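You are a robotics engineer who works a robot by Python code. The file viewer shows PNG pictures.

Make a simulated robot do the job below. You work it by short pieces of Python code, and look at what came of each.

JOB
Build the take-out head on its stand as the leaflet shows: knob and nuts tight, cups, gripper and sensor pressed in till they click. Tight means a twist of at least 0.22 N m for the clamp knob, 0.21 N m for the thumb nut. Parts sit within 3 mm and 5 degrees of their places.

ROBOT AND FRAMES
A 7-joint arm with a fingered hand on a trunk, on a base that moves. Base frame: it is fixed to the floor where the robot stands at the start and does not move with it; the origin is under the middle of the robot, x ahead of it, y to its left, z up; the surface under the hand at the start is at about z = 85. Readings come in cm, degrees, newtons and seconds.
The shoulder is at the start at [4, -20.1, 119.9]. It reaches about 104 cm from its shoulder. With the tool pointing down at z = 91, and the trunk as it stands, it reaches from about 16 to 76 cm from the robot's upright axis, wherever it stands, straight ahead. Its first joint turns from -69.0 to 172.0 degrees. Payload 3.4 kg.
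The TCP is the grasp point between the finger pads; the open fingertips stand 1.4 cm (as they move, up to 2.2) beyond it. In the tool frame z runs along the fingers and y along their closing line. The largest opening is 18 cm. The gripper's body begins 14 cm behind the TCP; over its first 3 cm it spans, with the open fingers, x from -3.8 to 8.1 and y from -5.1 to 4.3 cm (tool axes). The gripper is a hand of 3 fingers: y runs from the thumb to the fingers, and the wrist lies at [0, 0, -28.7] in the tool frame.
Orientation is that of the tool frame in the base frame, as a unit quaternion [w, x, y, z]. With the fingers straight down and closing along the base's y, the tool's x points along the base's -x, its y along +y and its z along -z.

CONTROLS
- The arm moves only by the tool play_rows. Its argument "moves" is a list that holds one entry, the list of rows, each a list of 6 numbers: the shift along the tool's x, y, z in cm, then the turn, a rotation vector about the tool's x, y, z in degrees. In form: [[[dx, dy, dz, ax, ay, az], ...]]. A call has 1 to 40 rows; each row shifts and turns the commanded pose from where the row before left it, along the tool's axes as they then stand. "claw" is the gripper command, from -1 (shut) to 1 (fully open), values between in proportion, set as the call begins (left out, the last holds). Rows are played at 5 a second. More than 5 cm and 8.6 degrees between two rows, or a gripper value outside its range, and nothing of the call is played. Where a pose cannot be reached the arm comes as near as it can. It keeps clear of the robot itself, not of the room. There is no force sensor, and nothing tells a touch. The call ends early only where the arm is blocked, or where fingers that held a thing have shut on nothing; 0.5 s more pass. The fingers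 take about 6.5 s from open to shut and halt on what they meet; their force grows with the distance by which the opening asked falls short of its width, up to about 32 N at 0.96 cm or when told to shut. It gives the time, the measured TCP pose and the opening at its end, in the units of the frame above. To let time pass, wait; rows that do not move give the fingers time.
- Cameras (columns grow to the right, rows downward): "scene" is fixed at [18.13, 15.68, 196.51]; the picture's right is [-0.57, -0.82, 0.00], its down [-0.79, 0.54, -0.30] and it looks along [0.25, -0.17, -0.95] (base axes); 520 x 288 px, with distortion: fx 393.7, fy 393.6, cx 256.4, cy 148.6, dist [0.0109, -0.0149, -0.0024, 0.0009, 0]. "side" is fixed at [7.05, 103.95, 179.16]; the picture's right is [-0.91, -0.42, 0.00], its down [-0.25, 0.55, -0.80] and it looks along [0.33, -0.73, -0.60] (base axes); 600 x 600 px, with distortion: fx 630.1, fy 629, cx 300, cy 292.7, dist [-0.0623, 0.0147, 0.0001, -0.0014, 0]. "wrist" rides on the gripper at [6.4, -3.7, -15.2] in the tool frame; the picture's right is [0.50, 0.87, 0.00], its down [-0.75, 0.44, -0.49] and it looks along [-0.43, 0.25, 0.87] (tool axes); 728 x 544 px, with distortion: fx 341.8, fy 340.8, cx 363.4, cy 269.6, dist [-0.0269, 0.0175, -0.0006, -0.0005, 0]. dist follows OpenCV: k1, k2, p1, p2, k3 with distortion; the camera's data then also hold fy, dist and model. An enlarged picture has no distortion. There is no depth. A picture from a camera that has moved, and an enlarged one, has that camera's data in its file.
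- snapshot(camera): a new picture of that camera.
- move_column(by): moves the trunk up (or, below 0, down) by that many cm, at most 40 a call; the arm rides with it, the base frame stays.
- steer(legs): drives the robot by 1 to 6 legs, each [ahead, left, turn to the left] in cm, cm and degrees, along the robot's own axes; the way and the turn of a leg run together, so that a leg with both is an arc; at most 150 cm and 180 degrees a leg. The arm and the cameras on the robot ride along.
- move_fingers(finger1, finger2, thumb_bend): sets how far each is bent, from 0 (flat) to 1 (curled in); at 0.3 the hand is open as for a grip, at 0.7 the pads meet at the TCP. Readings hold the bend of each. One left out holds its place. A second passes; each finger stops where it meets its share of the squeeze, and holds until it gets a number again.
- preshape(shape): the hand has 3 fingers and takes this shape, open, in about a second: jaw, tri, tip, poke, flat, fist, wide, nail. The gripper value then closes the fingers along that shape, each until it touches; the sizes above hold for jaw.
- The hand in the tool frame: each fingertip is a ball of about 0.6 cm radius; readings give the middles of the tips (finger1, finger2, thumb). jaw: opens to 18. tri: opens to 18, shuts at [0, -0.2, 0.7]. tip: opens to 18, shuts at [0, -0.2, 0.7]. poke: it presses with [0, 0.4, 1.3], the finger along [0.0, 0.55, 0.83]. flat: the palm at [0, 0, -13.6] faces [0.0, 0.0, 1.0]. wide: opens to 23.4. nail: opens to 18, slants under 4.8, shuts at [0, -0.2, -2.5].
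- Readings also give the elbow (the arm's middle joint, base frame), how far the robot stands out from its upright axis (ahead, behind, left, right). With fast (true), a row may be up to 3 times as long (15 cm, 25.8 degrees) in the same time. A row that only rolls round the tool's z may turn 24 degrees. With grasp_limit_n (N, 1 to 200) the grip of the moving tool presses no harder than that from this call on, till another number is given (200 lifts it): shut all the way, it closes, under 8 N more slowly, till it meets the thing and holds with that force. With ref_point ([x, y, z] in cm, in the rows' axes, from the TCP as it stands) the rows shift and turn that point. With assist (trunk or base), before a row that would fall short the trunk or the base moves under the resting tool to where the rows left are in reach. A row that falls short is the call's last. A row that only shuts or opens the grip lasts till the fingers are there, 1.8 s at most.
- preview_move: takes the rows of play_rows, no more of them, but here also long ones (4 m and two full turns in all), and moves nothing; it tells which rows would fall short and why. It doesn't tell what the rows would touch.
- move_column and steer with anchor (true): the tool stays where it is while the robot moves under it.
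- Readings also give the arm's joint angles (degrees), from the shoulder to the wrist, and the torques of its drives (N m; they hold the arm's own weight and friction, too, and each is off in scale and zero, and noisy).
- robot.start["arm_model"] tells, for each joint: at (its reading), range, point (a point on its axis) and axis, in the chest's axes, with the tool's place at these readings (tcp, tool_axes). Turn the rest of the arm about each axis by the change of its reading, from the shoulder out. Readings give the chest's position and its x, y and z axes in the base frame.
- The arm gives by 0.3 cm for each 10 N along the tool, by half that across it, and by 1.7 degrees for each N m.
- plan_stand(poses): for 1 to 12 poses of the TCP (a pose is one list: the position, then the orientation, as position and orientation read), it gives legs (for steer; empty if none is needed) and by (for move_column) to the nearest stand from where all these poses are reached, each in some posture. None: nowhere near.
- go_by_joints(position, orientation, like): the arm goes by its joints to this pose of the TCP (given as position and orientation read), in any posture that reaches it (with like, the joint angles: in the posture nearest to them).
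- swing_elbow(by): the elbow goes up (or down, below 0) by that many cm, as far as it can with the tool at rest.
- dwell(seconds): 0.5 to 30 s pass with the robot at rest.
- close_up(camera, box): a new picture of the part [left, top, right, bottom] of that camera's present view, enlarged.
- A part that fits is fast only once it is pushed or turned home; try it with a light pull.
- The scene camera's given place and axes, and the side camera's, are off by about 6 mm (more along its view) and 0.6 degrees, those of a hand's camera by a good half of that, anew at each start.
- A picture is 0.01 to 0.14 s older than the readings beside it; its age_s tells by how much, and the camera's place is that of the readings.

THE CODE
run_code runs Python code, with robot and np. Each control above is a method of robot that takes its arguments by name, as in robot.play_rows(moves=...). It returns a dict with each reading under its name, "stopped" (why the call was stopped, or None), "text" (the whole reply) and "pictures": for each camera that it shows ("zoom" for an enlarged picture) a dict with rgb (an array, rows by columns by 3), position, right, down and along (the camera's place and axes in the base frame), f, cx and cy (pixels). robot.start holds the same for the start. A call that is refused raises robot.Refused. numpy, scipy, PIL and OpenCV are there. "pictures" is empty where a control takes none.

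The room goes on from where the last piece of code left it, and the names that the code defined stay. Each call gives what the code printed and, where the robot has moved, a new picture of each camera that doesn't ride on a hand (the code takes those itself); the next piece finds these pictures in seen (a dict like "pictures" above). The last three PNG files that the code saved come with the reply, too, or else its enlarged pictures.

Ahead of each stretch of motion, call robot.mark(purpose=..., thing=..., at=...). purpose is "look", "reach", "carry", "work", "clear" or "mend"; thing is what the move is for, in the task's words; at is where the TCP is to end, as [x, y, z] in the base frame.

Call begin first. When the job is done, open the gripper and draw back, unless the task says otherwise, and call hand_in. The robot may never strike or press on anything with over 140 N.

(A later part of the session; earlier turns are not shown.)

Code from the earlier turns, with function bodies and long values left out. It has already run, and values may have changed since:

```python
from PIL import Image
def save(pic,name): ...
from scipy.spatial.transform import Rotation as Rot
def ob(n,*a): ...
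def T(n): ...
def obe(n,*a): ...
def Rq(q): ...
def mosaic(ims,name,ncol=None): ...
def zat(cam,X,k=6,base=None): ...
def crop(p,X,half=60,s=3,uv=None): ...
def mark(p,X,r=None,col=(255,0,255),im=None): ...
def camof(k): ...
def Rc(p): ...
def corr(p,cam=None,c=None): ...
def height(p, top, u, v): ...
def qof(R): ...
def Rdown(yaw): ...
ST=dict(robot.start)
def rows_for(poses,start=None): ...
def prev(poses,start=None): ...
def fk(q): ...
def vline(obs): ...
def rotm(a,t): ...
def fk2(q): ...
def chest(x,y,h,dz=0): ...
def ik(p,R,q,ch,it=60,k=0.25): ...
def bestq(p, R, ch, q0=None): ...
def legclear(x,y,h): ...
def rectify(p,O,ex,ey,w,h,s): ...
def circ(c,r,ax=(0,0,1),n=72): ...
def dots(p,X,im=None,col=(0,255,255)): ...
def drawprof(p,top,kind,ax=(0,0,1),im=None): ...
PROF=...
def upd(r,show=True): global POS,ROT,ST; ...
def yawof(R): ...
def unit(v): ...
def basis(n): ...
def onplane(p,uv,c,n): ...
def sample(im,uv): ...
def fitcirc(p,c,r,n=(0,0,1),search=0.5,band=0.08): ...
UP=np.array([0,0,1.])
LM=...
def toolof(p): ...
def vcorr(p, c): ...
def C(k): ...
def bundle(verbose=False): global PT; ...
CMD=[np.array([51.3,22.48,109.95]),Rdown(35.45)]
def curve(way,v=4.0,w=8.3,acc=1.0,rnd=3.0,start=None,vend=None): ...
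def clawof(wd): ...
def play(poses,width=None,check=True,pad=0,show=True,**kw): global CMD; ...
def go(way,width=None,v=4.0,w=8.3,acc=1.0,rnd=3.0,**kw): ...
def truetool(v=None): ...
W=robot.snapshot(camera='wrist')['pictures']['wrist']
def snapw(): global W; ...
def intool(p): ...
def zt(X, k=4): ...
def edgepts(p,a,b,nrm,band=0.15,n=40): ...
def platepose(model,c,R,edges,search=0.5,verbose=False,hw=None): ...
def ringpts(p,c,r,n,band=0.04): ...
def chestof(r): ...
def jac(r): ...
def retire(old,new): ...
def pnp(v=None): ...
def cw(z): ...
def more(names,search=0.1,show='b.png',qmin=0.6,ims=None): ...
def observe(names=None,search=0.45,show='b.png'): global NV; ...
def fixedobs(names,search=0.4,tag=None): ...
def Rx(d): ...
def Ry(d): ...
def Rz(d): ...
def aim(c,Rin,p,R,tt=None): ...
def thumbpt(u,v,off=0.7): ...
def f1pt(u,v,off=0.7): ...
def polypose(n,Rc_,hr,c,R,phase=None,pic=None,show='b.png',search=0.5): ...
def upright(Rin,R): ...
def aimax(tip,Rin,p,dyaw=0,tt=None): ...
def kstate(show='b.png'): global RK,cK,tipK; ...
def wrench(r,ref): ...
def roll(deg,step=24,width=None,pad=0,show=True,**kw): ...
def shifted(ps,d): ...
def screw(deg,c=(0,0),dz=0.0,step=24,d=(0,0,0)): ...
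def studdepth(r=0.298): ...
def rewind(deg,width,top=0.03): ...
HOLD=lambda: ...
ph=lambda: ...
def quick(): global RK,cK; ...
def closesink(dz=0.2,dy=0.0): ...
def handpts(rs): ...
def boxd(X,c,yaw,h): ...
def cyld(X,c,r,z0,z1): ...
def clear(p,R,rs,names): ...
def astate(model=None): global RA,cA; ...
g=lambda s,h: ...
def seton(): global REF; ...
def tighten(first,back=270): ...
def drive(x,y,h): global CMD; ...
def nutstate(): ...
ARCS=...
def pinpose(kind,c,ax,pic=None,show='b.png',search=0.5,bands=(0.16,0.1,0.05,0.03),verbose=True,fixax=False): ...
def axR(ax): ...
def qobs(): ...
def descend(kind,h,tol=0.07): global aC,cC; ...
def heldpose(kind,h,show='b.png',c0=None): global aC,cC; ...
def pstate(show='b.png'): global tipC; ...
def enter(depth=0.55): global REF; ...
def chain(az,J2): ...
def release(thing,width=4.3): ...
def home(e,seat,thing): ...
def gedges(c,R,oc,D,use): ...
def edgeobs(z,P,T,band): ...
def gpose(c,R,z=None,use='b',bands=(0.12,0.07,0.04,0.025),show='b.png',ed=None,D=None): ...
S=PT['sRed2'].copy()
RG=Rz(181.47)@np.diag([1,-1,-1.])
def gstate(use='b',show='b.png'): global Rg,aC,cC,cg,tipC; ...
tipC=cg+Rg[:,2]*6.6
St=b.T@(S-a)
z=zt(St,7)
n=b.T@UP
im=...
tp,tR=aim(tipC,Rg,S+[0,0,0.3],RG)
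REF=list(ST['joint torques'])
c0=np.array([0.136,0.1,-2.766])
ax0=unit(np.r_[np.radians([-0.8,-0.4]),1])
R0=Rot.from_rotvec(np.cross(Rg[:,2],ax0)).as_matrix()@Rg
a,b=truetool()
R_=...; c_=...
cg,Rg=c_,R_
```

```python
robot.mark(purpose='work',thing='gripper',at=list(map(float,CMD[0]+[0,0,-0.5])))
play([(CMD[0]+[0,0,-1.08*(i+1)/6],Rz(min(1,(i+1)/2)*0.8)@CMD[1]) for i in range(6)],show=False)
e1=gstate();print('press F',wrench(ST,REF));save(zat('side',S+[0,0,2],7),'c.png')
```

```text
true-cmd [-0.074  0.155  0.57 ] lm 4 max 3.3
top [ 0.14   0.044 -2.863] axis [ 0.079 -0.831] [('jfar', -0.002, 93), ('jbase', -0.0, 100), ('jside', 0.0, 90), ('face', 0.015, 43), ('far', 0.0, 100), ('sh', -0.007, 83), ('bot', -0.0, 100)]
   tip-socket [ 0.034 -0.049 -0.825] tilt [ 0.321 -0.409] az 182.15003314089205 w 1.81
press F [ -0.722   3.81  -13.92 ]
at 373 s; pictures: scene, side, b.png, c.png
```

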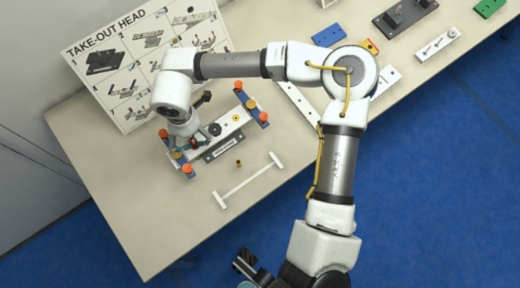

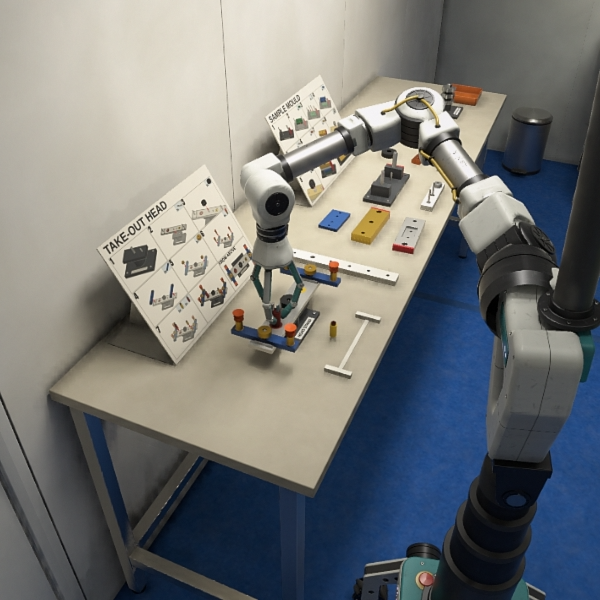

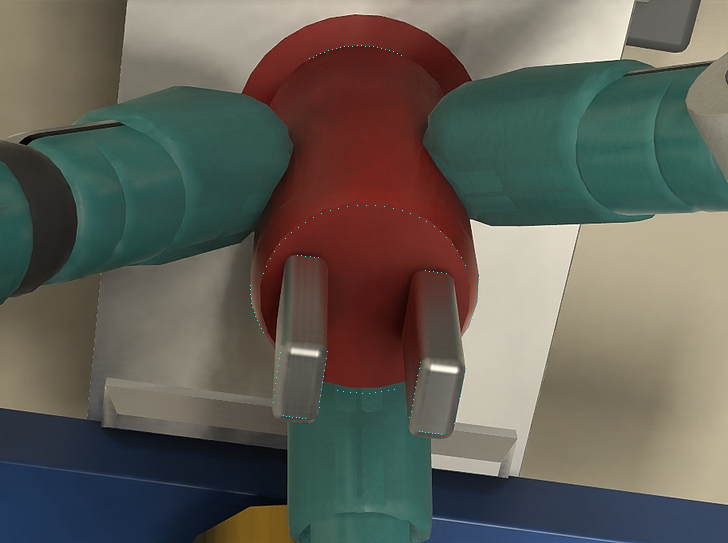

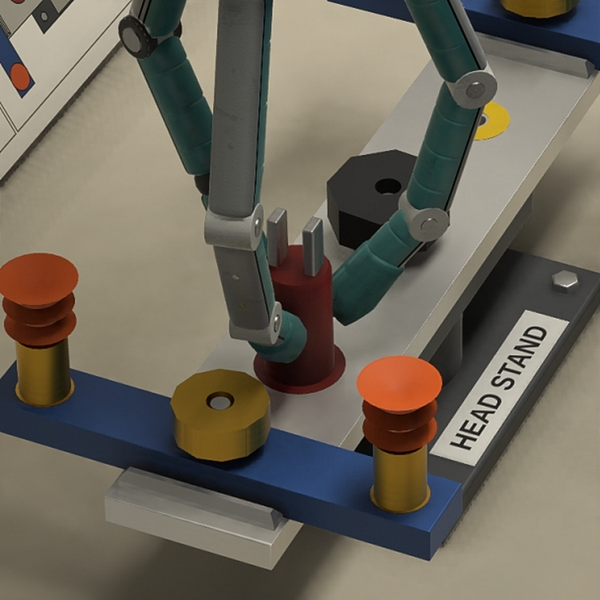

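```python
z=zat('side',S+[0,0,0.8],18);GZ=z
im=np.clip(z['rgb'].astype(float)*2.0,0,255).astype(np.uint8);Image.fromarray(im).save('a.png')
a,b=truetool();St=b.T@(S-a);z=zt(St,8);n=b.T@UP
im=np.clip(z['rgb'].astype(float)*1.7,0,255).astype(np.uint8)
for r in (1.1,1.48): im=dots(z,circ(St,r,n),im)
Image.fromarray(im).save('b.png')
z=zat('scene',S+[0,0,2],14);Image.fromarray(np.clip(z['rgb'].astype(float)*1.6,0,255).astype(np.uint8)).save('c.png')
```

```text
at 373 s; pictures: a.png, b.png, c.png
```

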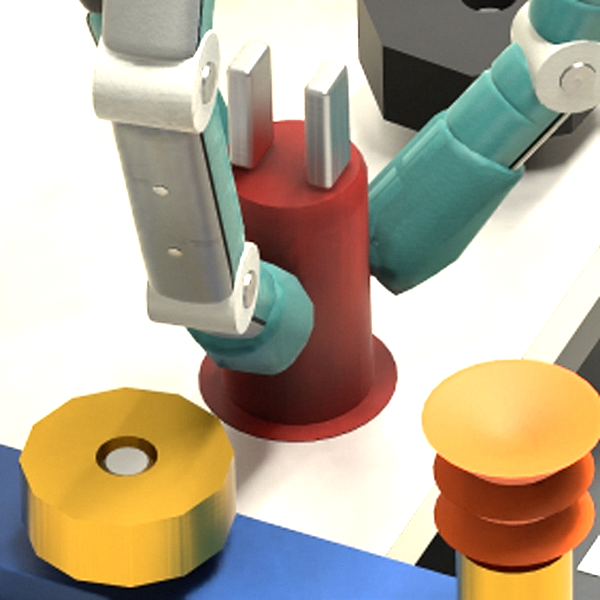

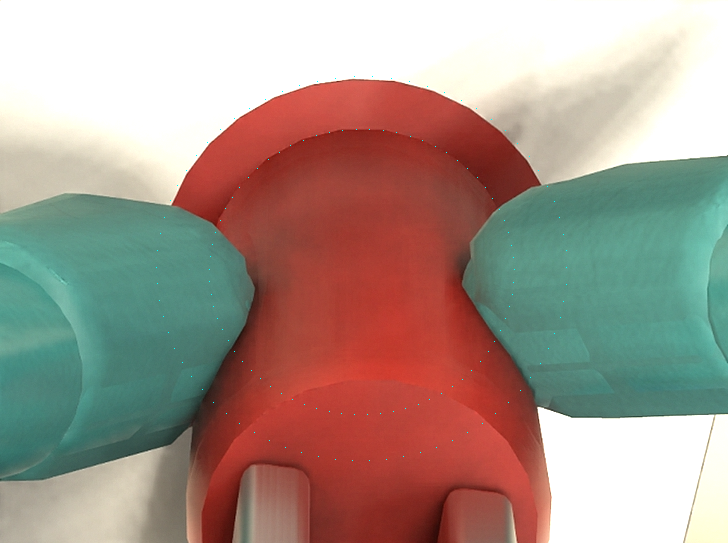

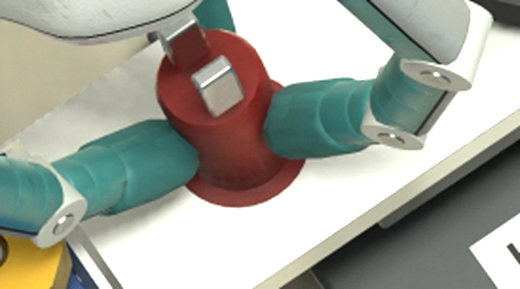

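```python
play([(CMD[0]+[0,0,0.24*j],CMD[1]) for j in (1,2,3,4)],show=False);e2=gstate();print('pull F',wrench(ST,REF))
z=zat('side',S+[0,0,0.8],18);Image.fromarray(np.clip(z['rgb'].astype(float)*2.0,0,255).astype(np.uint8)).save('a.png')
```

```text
true-cmd [-0.051  0.104 -0.277] lm 4 max 3.7
top [ 0.166  0.08  -2.757] axis [-0.633 -0.935] [('jfar', -0.002, 93), ('jbase', -0.001, 100), ('jside', 0.0, 90), ('face', 0.012, 50), ('far', 0.0, 90), ('sh', -0.007, 79), ('bot', -0.0, 100)]
   tip-socket [ 0.032 -0.04  -0.817] tilt [0.346 0.219] az 182.1435297697995 w 1.78
pull F [0.994 0.335 3.848]
at 374 s; pictures: scene, side, b.png, a.png
```

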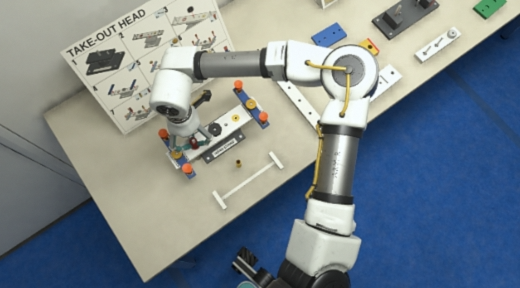

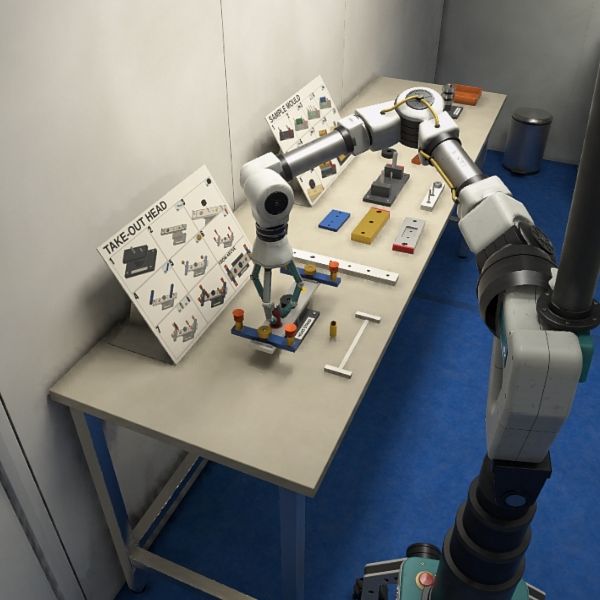

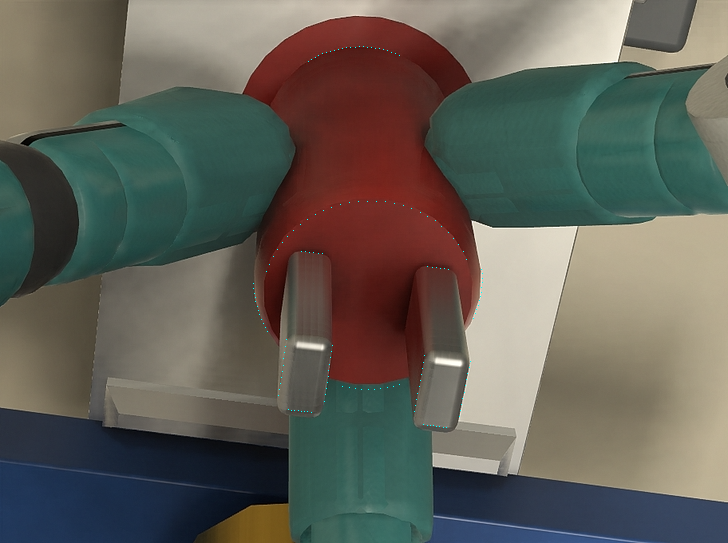

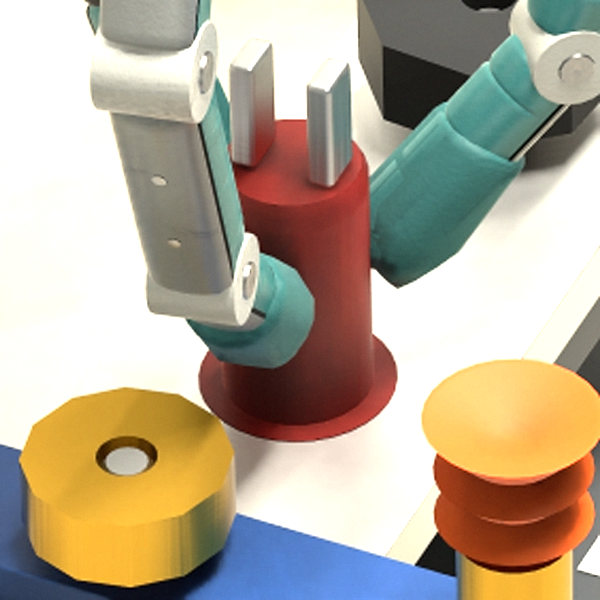

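```python
HG=3.45;release('gripper',3.6)
a,b=qobs();c_,R_=gpose(b.T@(S+[0.0,0,5.75]-a),b.T@RG,use='bs',show='a.png');PT['gripT']=a+b@c_;print('gripper top',PT['gripT'],np.degrees((b@R_)[:2,2]),np.degrees(np.arctan2(*(b@R_)[1::-1,0]))%360)
st=PT['sens'].copy()
robot.mark(purpose='reach',thing='sensor',at=list(map(float,st+[0,0,-1.3])))
hp=st+[0,-0.1,2.8]
go([(hp+[1.2,0.9,6],Rdown(82)),(hp,Rdown(85))],3.9,v=2.6,acc=0.7,rnd=2.5,show=False)
a,b=qobs();cC,aC=pinpose('sens',b.T@(st-a),b.T@-UP,search=0,fixax=True);print(a+b@cC,st);SK=zt(cC+aC*1.8,9);save(SK,'c.png');print(ST['fingertips'],ST['width'])
```

```text
true-cmd [-0.017  0.206 -0.162] lm 5 max 2.9
top [ 0.087 -0.009  2.618] axis [-0.683 -0.871] [('jfar', -0.001, 100), ('jbase', -0.014, 33), ('jside', 0.002, 95), ('face', 0.002, 96), ('far', -0.007, 80), ('sh', -0.002, 95), ('bot', -0.002, 91)]
gripper top [55.562 10.116 96.807] [0.231 0.21 ] 182.30565956846564
true-cmd [-0.145  0.133 -0.112] lm 3 max 0.8
sens top [ 0.041 -0.166  2.626] axis [ 0.418 -0.485] [(0.0, -0.002, 60), (0.2, 0.001, 24), (0.65, 0.001, 34), (3.75, -0.0, 24)]
[44.991  2.595 89.972] [44.983  2.619 89.91 ]
[[2.28, 1.32, 0.81], [-2.34, 1.27, 0.65], [-0.01, -2.62, 0.69]] 3.85
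at 379 s; pictures: scene, side, a.png, b.png, c.png
```

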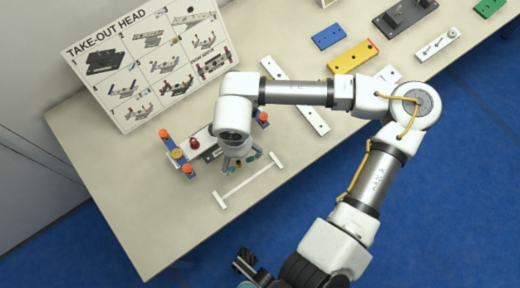

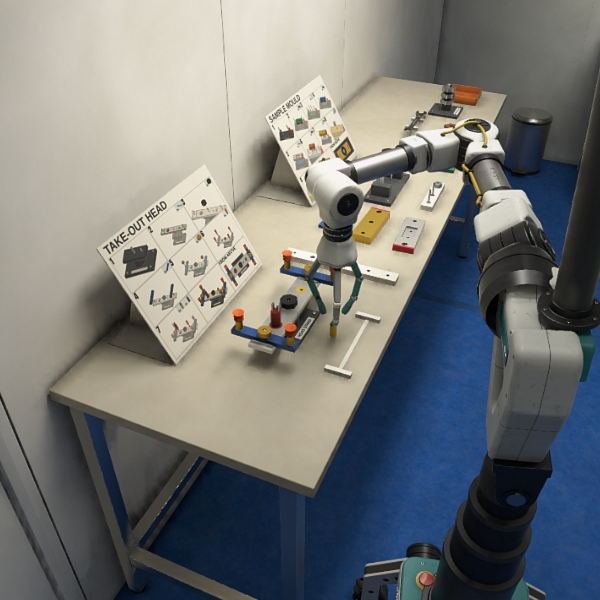

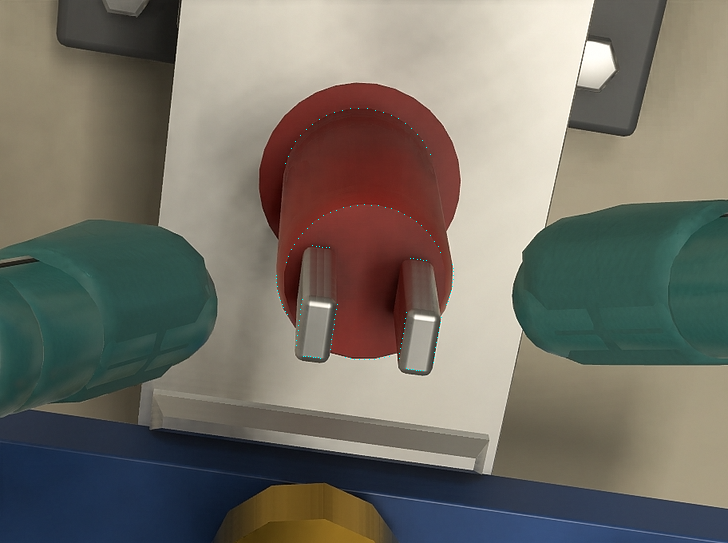

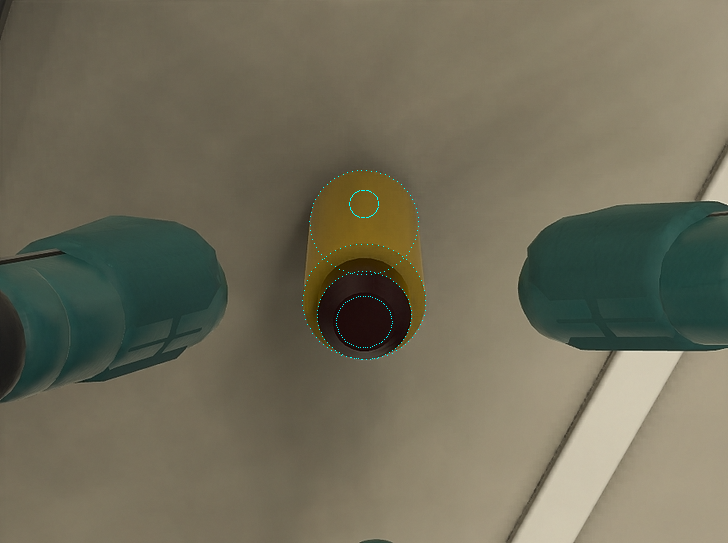

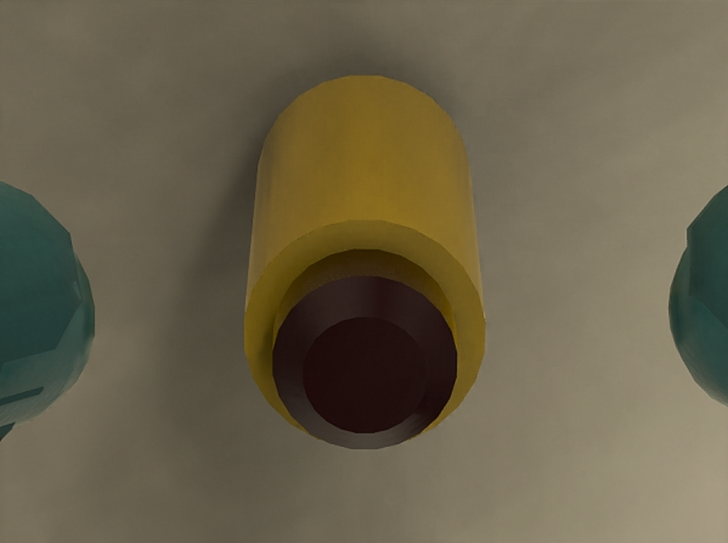

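```python
ARCS['sens']=[(0.2,0.6,0,180),(0,0.4,0,180),(0.65,0.8,0,110),(3.75,0.8,0,45)]
c_,a_=pinpose('sens',cC,aC,SK,'a.png',0,bands=(0.08,0.05,0.03));print(a+b@c_,np.degrees((b@a_)[:2]))
KIND,HG='sens',2.0;GC=np.array([0.05,0.1,0.7])
cC=b.T@(np.r_[(a+b@cC)[:2],89.93]-a)
Rt=upright(np.eye(3),b);tp,tR=aim(GC,np.eye(3),a+b@(cC+aC*HG),Rt)
m=(CMD[0]-tp)[2];go([(tp+[0,0,m-1.0],tR),(tp,tR)],3.3,v=1.3,acc=0.4,rnd=0.4,show=False)
a,b=qobs();cC,aC=pinpose('sens',GC-[0,0,HG],b.T@-UP);e=cC+aC*HG-GC;print('off',e,a+b@cC,np.degrees((b@aC)[:2]),ST['fingertips'])
```

```text
sens top [ 0.031 -0.158  2.646] axis [ 0.475 -0.572] [(0.0, -0.001, 59), (0.2, -0.0, 60), (0.65, 0.004, 35), (3.75, 0.0, 24)]
[44.984  2.606 89.951] [ 0.329 -0.571]
true-cmd [-0.045  0.122 -0.106] lm 4 max 3.1
sens top [ 0.032  0.202 -1.327] axis [ 0.317 -0.327] [(0.0, -0.001, 60), (0.2, -0.001, 60), (0.65, 0.004, 31), (3.75, -0.0, 24)]
off [-0.007  0.09  -0.027] [44.997  2.599 89.962] [ 0.408 -0.615] [[2.06, 1.16, 0.62], [-1.95, 1.12, 0.71], [0.07, -2.33, 0.67]]
at 381 s; pictures: scene, side, a.png, b.png
```

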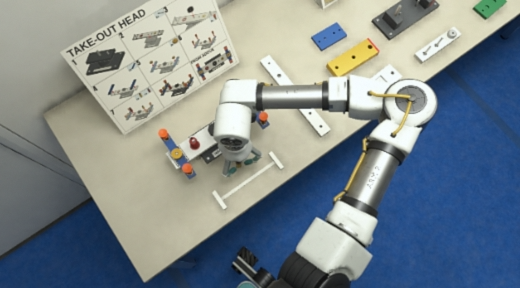

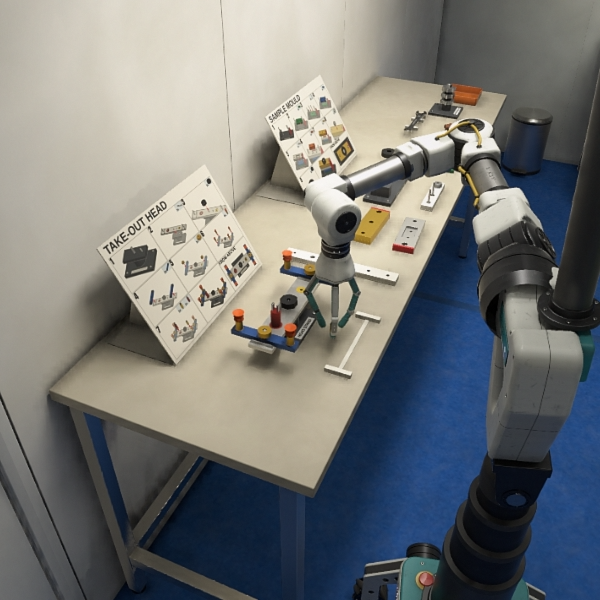

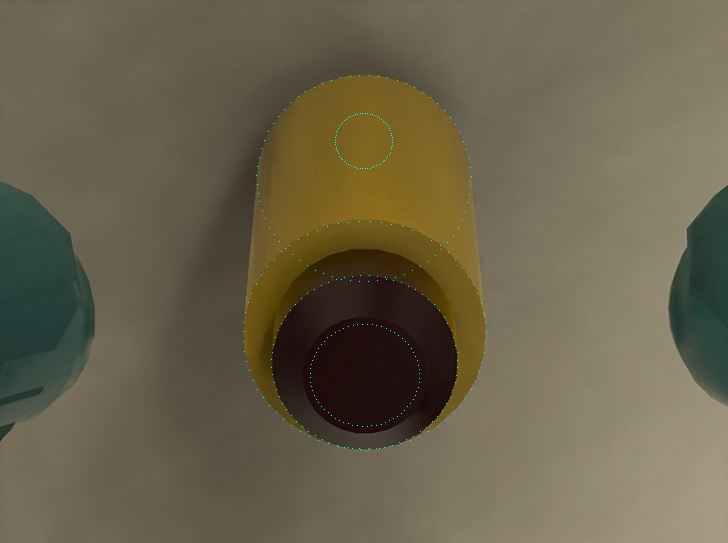

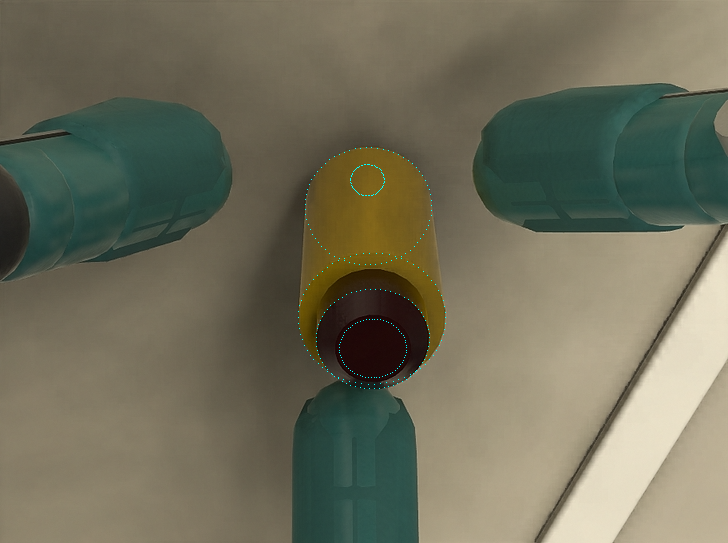

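```python
ARCS['sens']=[(0.2,0.6,0,180),(0,0.4,0,180),(0.62,0.8,0,110),(3.82,0.8,0,30)];PROF['sens']=[(0,0.4),(0.2,0.6),(0.62,0.8),(3.82,0.8),(4.8,0.25)]
play([(CMD[0]+CMD[1]@np.array([0,0.08,0]),CMD[1])],0,pad=5,show=False,grasp_limit_n=14)
LM.pop('sens');a,b=qobs();print(ST['width'],ST['fingertips']);heldpose('sens',HG);print(a+b@cC,np.degrees((b@aC)[:2]));save(zat('side',st+[0,0,-1],8),'a.png')
```

```text
true-cmd [-0.016  0.139 -0.157] lm 3 max 3.1
1.3 [[0.79, 0.38, 0.65], [-1.2, 0.64, 0.75], [0.01, -1.09, 0.63]]
sens top [-0.359  0.004 -1.414] axis [ 3.688 -0.091] [(0.0, -0.001, 60), (0.2, 0.0, 52), (0.62, 0.005, 13), (3.82, -0.0, 24)]
[45.172  2.997 89.996] [ 0.014 -3.969]
at 383 s; pictures: scene, side, b.png, a.png
```

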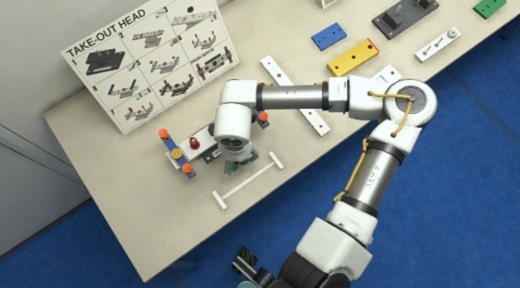

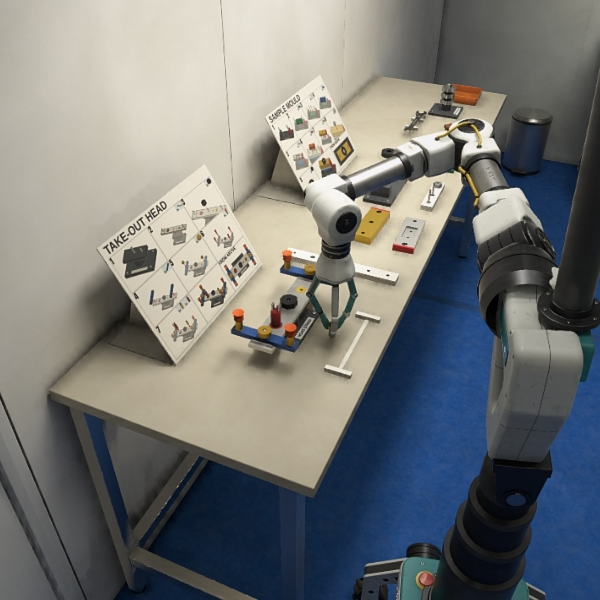

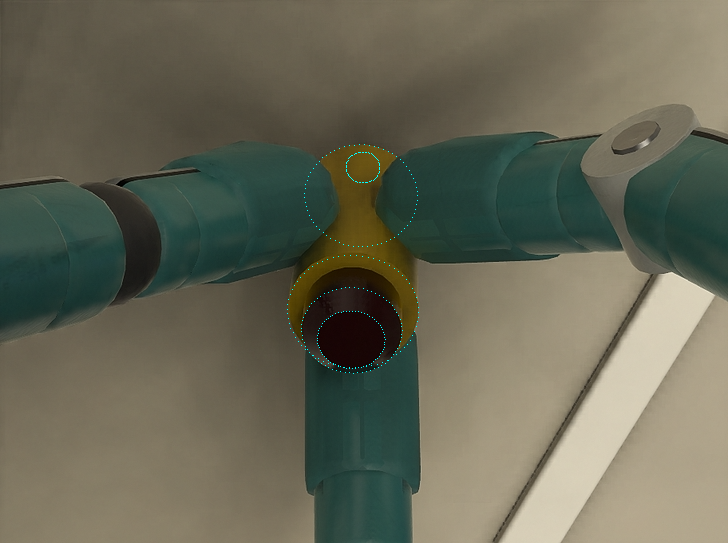

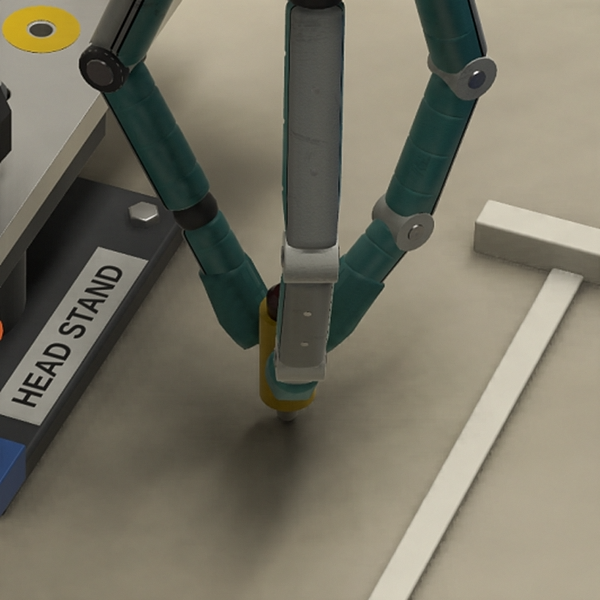

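```python
S=PT['sYel2'].copy();tipC=cC+aC*4.8;HG=2.1
robot.mark(purpose='carry',thing='sensor',at=list(map(float,S+[0,0,2.4])))
tp,tR=aimax(tipC,axR(aC),S+[0,0,1.5],dyaw=12)
go([(CMD[0]+[0,0,9.5],CMD[1]),(tp+[-1.5,1,2.2],tR),(tp,tR)],v=2.6,acc=0.6,rnd=2.5,show=False)
LM.pop('sYel2');e=pstate()
a,b=truetool();St=b.T@(S-a);z=zt(St,7);n=b.T@UP;im=None
for r in (0.36,0.46,1.16): im=dots(z,circ(St,r,n),im)
Image.fromarray(im).save('a.png');save(zat('side',S+[0,0,2],7),'c.png')
```

```text
true-cmd [ 0.026  0.159 -0.054] lm 7 max 2.7
sens top [-0.36   0.049 -1.428] axis [ 3.54  -0.694] [(0.0, -0.001, 57), (0.2, -0.0, 54), (0.62, 0.012, 11), (3.82, -0.0, 22)]
   tip-socket [0.041 0.032 1.618] tilt [0.459 0.197] w 1.36
at 386 s; pictures: scene, side, b.png, a.png, c.png
```

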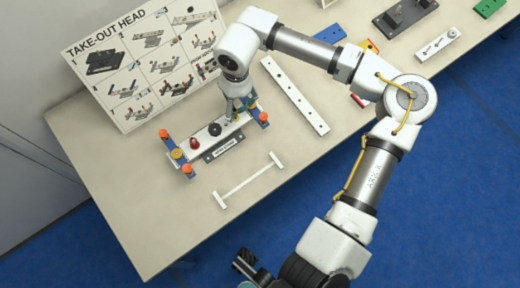

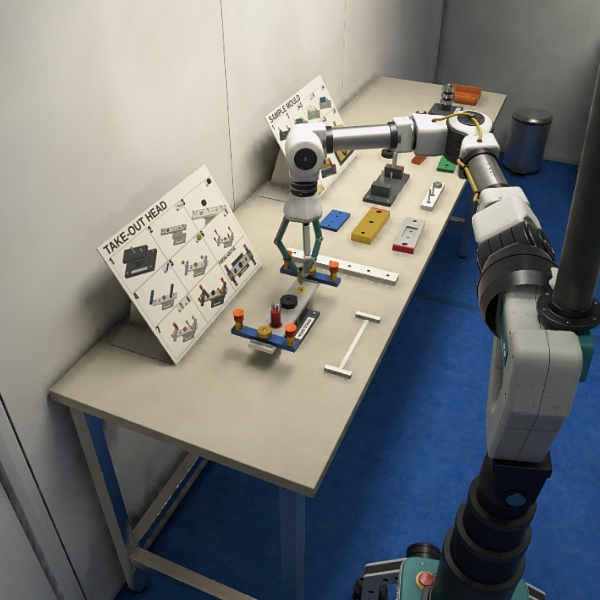

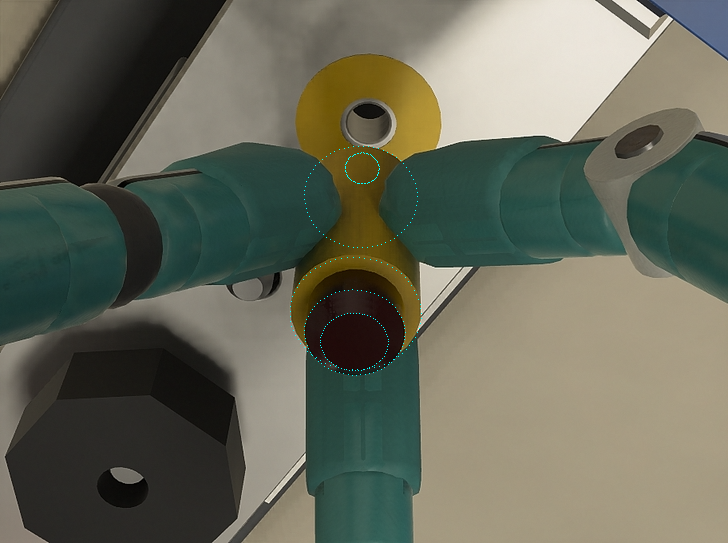

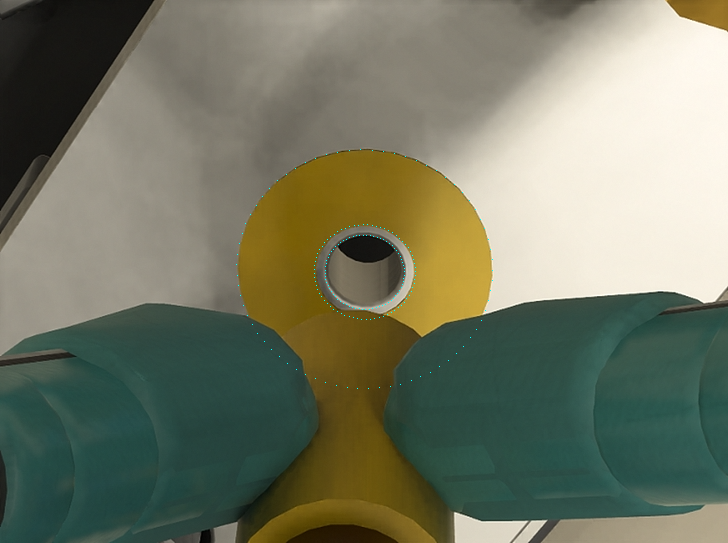

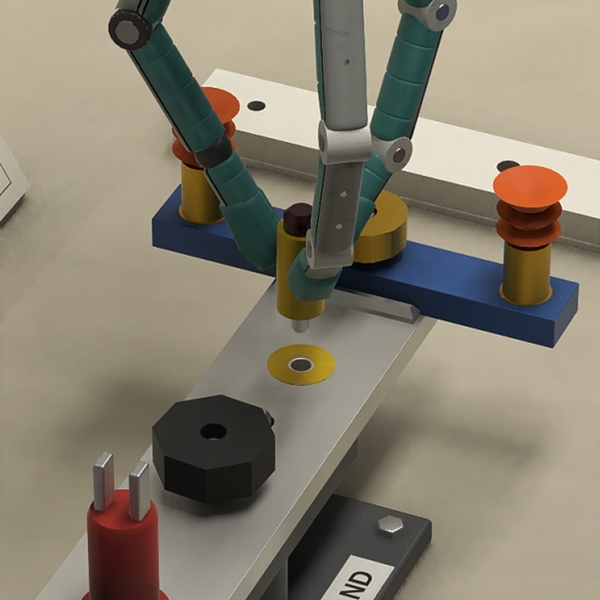

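```python
def sstate(show='b.png'):
    global cC,aC,tipC
    a,b=qobs();snapw();z=zt(cC+aC*1.6,6);cC,aC=pinpose('sens',cC,aC,z,show,0,bands=(0.1,0.06,0.04,0.03));tipC=cC+aC*4.8;e=a+b@tipC-S
    print('   tip-socket',e,'tilt',np.degrees((b@aC)[:2]),'w',ST['width']);return e
tp,tR=aimax(tipC,axR(aC),S+[0.01,-0.01,0.33]);go([(tp+[0,0,0.4],tR),(tp,tR)],v=0.5,w=3,acc=0.25,rnd=0.2,show=False)
e=sstate();REF=list(ST['joint torques']);save(zat('side',S+[0,0,1],16),'c.png');save(zat('scene',S+[0,0,1],14),'a.png')
```

```text
true-cmd [-0.006  0.177 -0.146] lm 6 max 2.8
sens top [-0.333  0.103 -1.406] axis [ 3.061 -0.914] [(0.0, -0.001, 59), (0.2, 0.0, 56), (0.62, 0.004, 13), (3.82, -0.0, 22)]
   tip-socket [-0.056  0.003  0.214] tilt [0.254 0.256] w 1.31
at 387 s; pictures: scene, side, b.png, c.png, a.png
```

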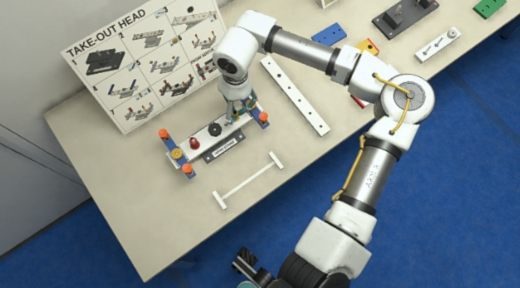

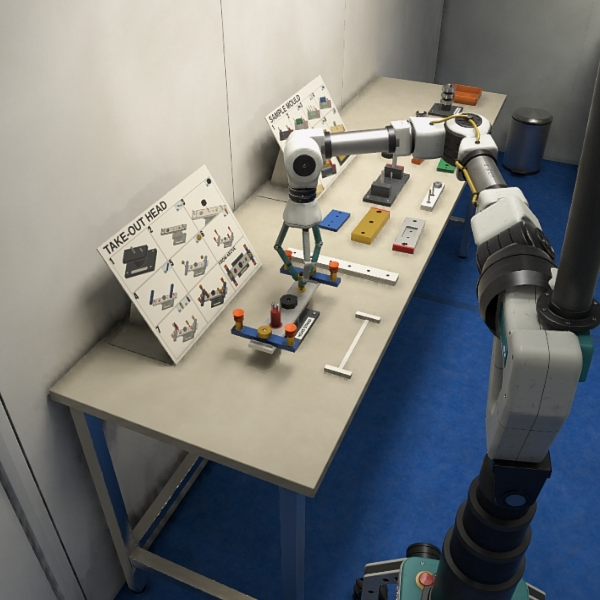

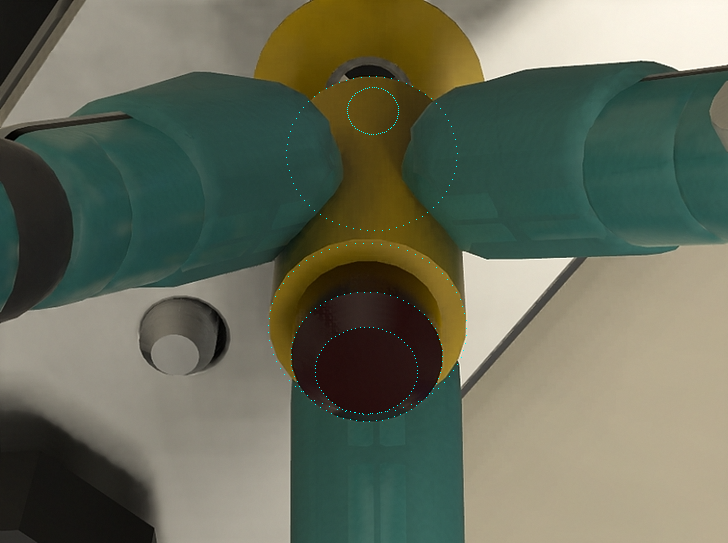

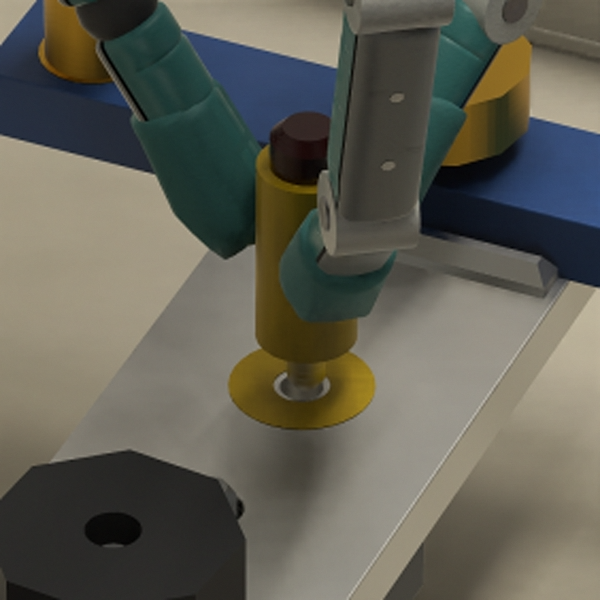

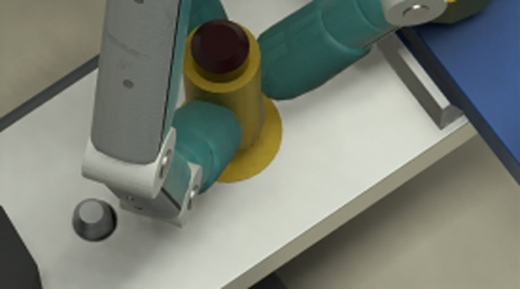

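```python
play([(CMD[0]+[0.06,0.015,dz],CMD[1]) for dz in (-0.05,-0.2,-0.38,-0.56,-0.72)],show=False)
e=sstate();print('F',wrench(ST,REF));save(zat('side',S+[0,0,1],16),'c.png')
```

```text
true-cmd [ 0.044  0.177 -0.098] lm 6 max 2.8
sens top [-0.334  0.092 -1.422] axis [ 3.667 -0.78 ] [(0.0, -0.0, 60), (0.2, -0.0, 56), (0.62, 0.005, 11), (3.82, -0.0, 24)]
   tip-socket [ 0.063 -0.032 -0.443] tilt [ 0.228 -0.356] w 1.32
F [-0.372  0.375  0.628]
at 389 s; pictures: scene, side, b.png, c.png
```

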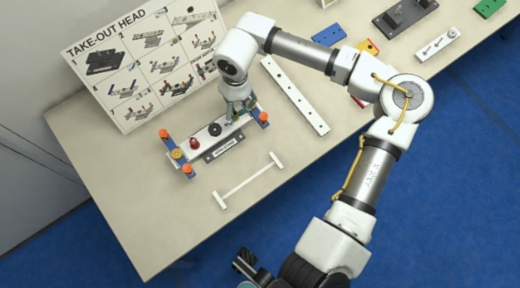

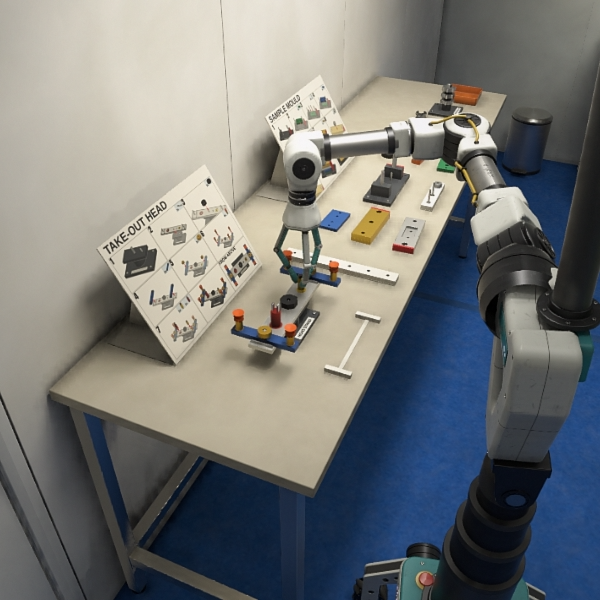

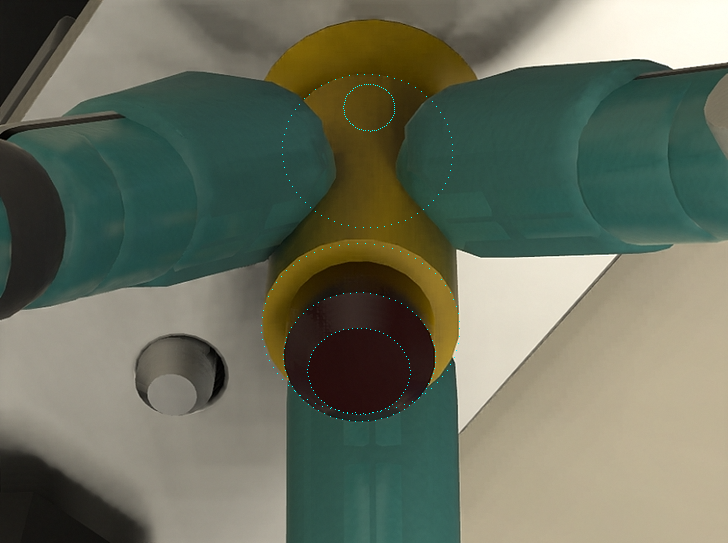

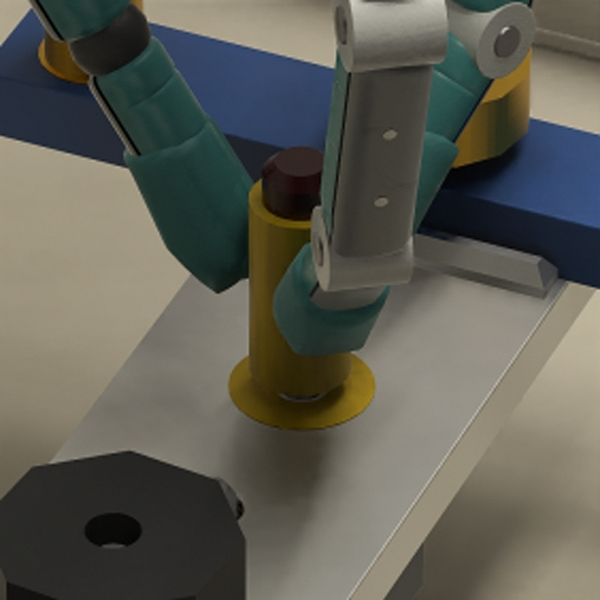

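```python
robot.mark(purpose='work',thing='sensor',at=list(map(float,CMD[0]+[0,0,-0.45])))
play([(CMD[0]+[-0.02,0,-1.0*(i+1)/6],CMD[1]) for i in range(6)],show=False)
e1=sstate();print('press F',wrench(ST,REF));save(zat('side',S+[0,0,1],16),'a.png')
a,b=truetool();dz=(a-CMD[0])[2]
assert e1[2]<-0.75
play([(CMD[0]+[0,0,(dz+0.47)*j/4],CMD[1]) for j in (1,2,3,4)],show=False);e2=sstate();print('pull F',wrench(ST,REF));save(zat('side',S+[0,0,1],16),'c.png')
```

```text
true-cmd [0.034 0.167 0.423] lm 7 max 3.1
sens top [-0.314  0.083 -1.528] axis [ 3.779 -0.759] [(0.0, -0.001, 58), (0.2, 0.0, 56), (0.62, 0.004, 12), (3.82, 0.0, 17)]
   tip-socket [ 0.051 -0.079 -0.817] tilt [ 0.322 -0.519] w 1.38
press F [ -0.546   3.    -11.419]
true-cmd [ 0.019  0.16  -0.361] lm 6 max 2.9
sens top [-0.316  0.071 -1.398] axis [ 3.644 -0.912] [(0.0, -0.001, 59), (0.2, -0.001, 55), (0.62, 0.005, 13), (3.82, -0.001, 21)]
   tip-socket [ 0.041 -0.063 -0.837] tilt [ 0.202 -0.375] w 1.27
pull F [-0.836 -0.367  3.848]
at 391 s; pictures: scene, side, a.png, b.png, c.png
```

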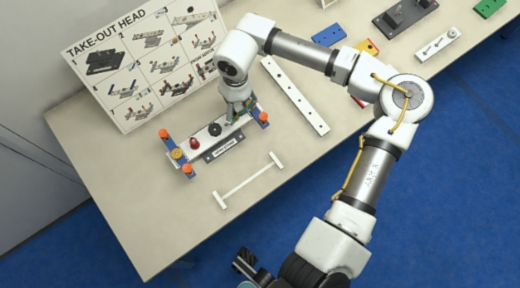

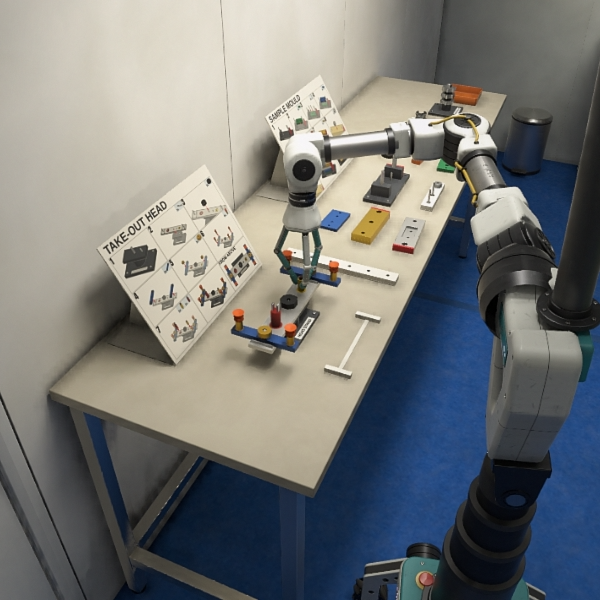

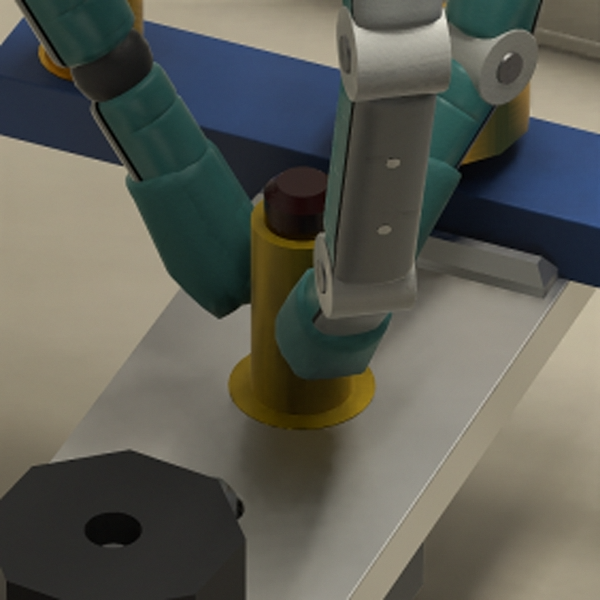

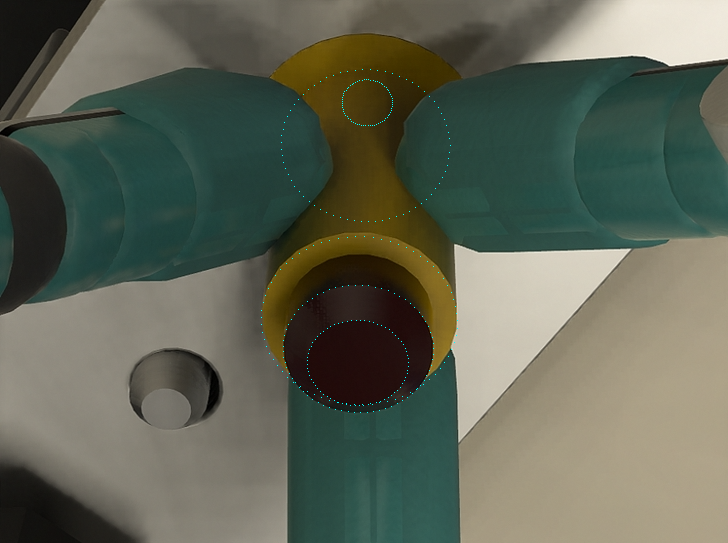

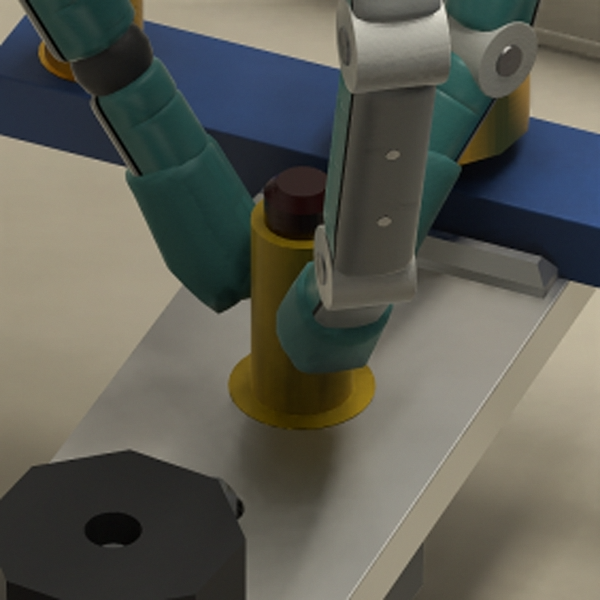

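```python
release('sensor',3.0)
a,b=qobs();c_,a_=pinpose('sens',b.T@(S+[0,0,3.85]-a),b.T@-UP,show=None);print('sensor top',a+b@c_,np.degrees((b@a_)[:2]))
end=np.array([44,-7,111.])
robot.mark(purpose='clear',thing='take-out head',at=list(map(float,end)))
go([(CMD[0]+[-1,0,7],Rdown(95)),(end,Rdown(90))],9,v=3,acc=0.7,rnd=3,show=False)
snapw();save(W,'a.png');save(zat('side',[55.7,3,92],5),'b.png');save(zat('scene',[55.7,3,92],2.6),'c.png');print(ST['width'])
```

```text
true-cmd [-0.051  0.149 -0.091] lm 8 max 2.9
sens top [ 0.171 -0.084  4.066] axis [ 3.653 -0.886] [(0.0, -0.001, 54), (0.2, -0.0, 59), (0.62, 0.016, 14), (3.82, -0.0, 24)]
sensor top [55.927 -3.862 95.03 ] [ 0.345 -0.265]
8.91
at 398 s; pictures: scene, side, a.png, b.png, c.png
```

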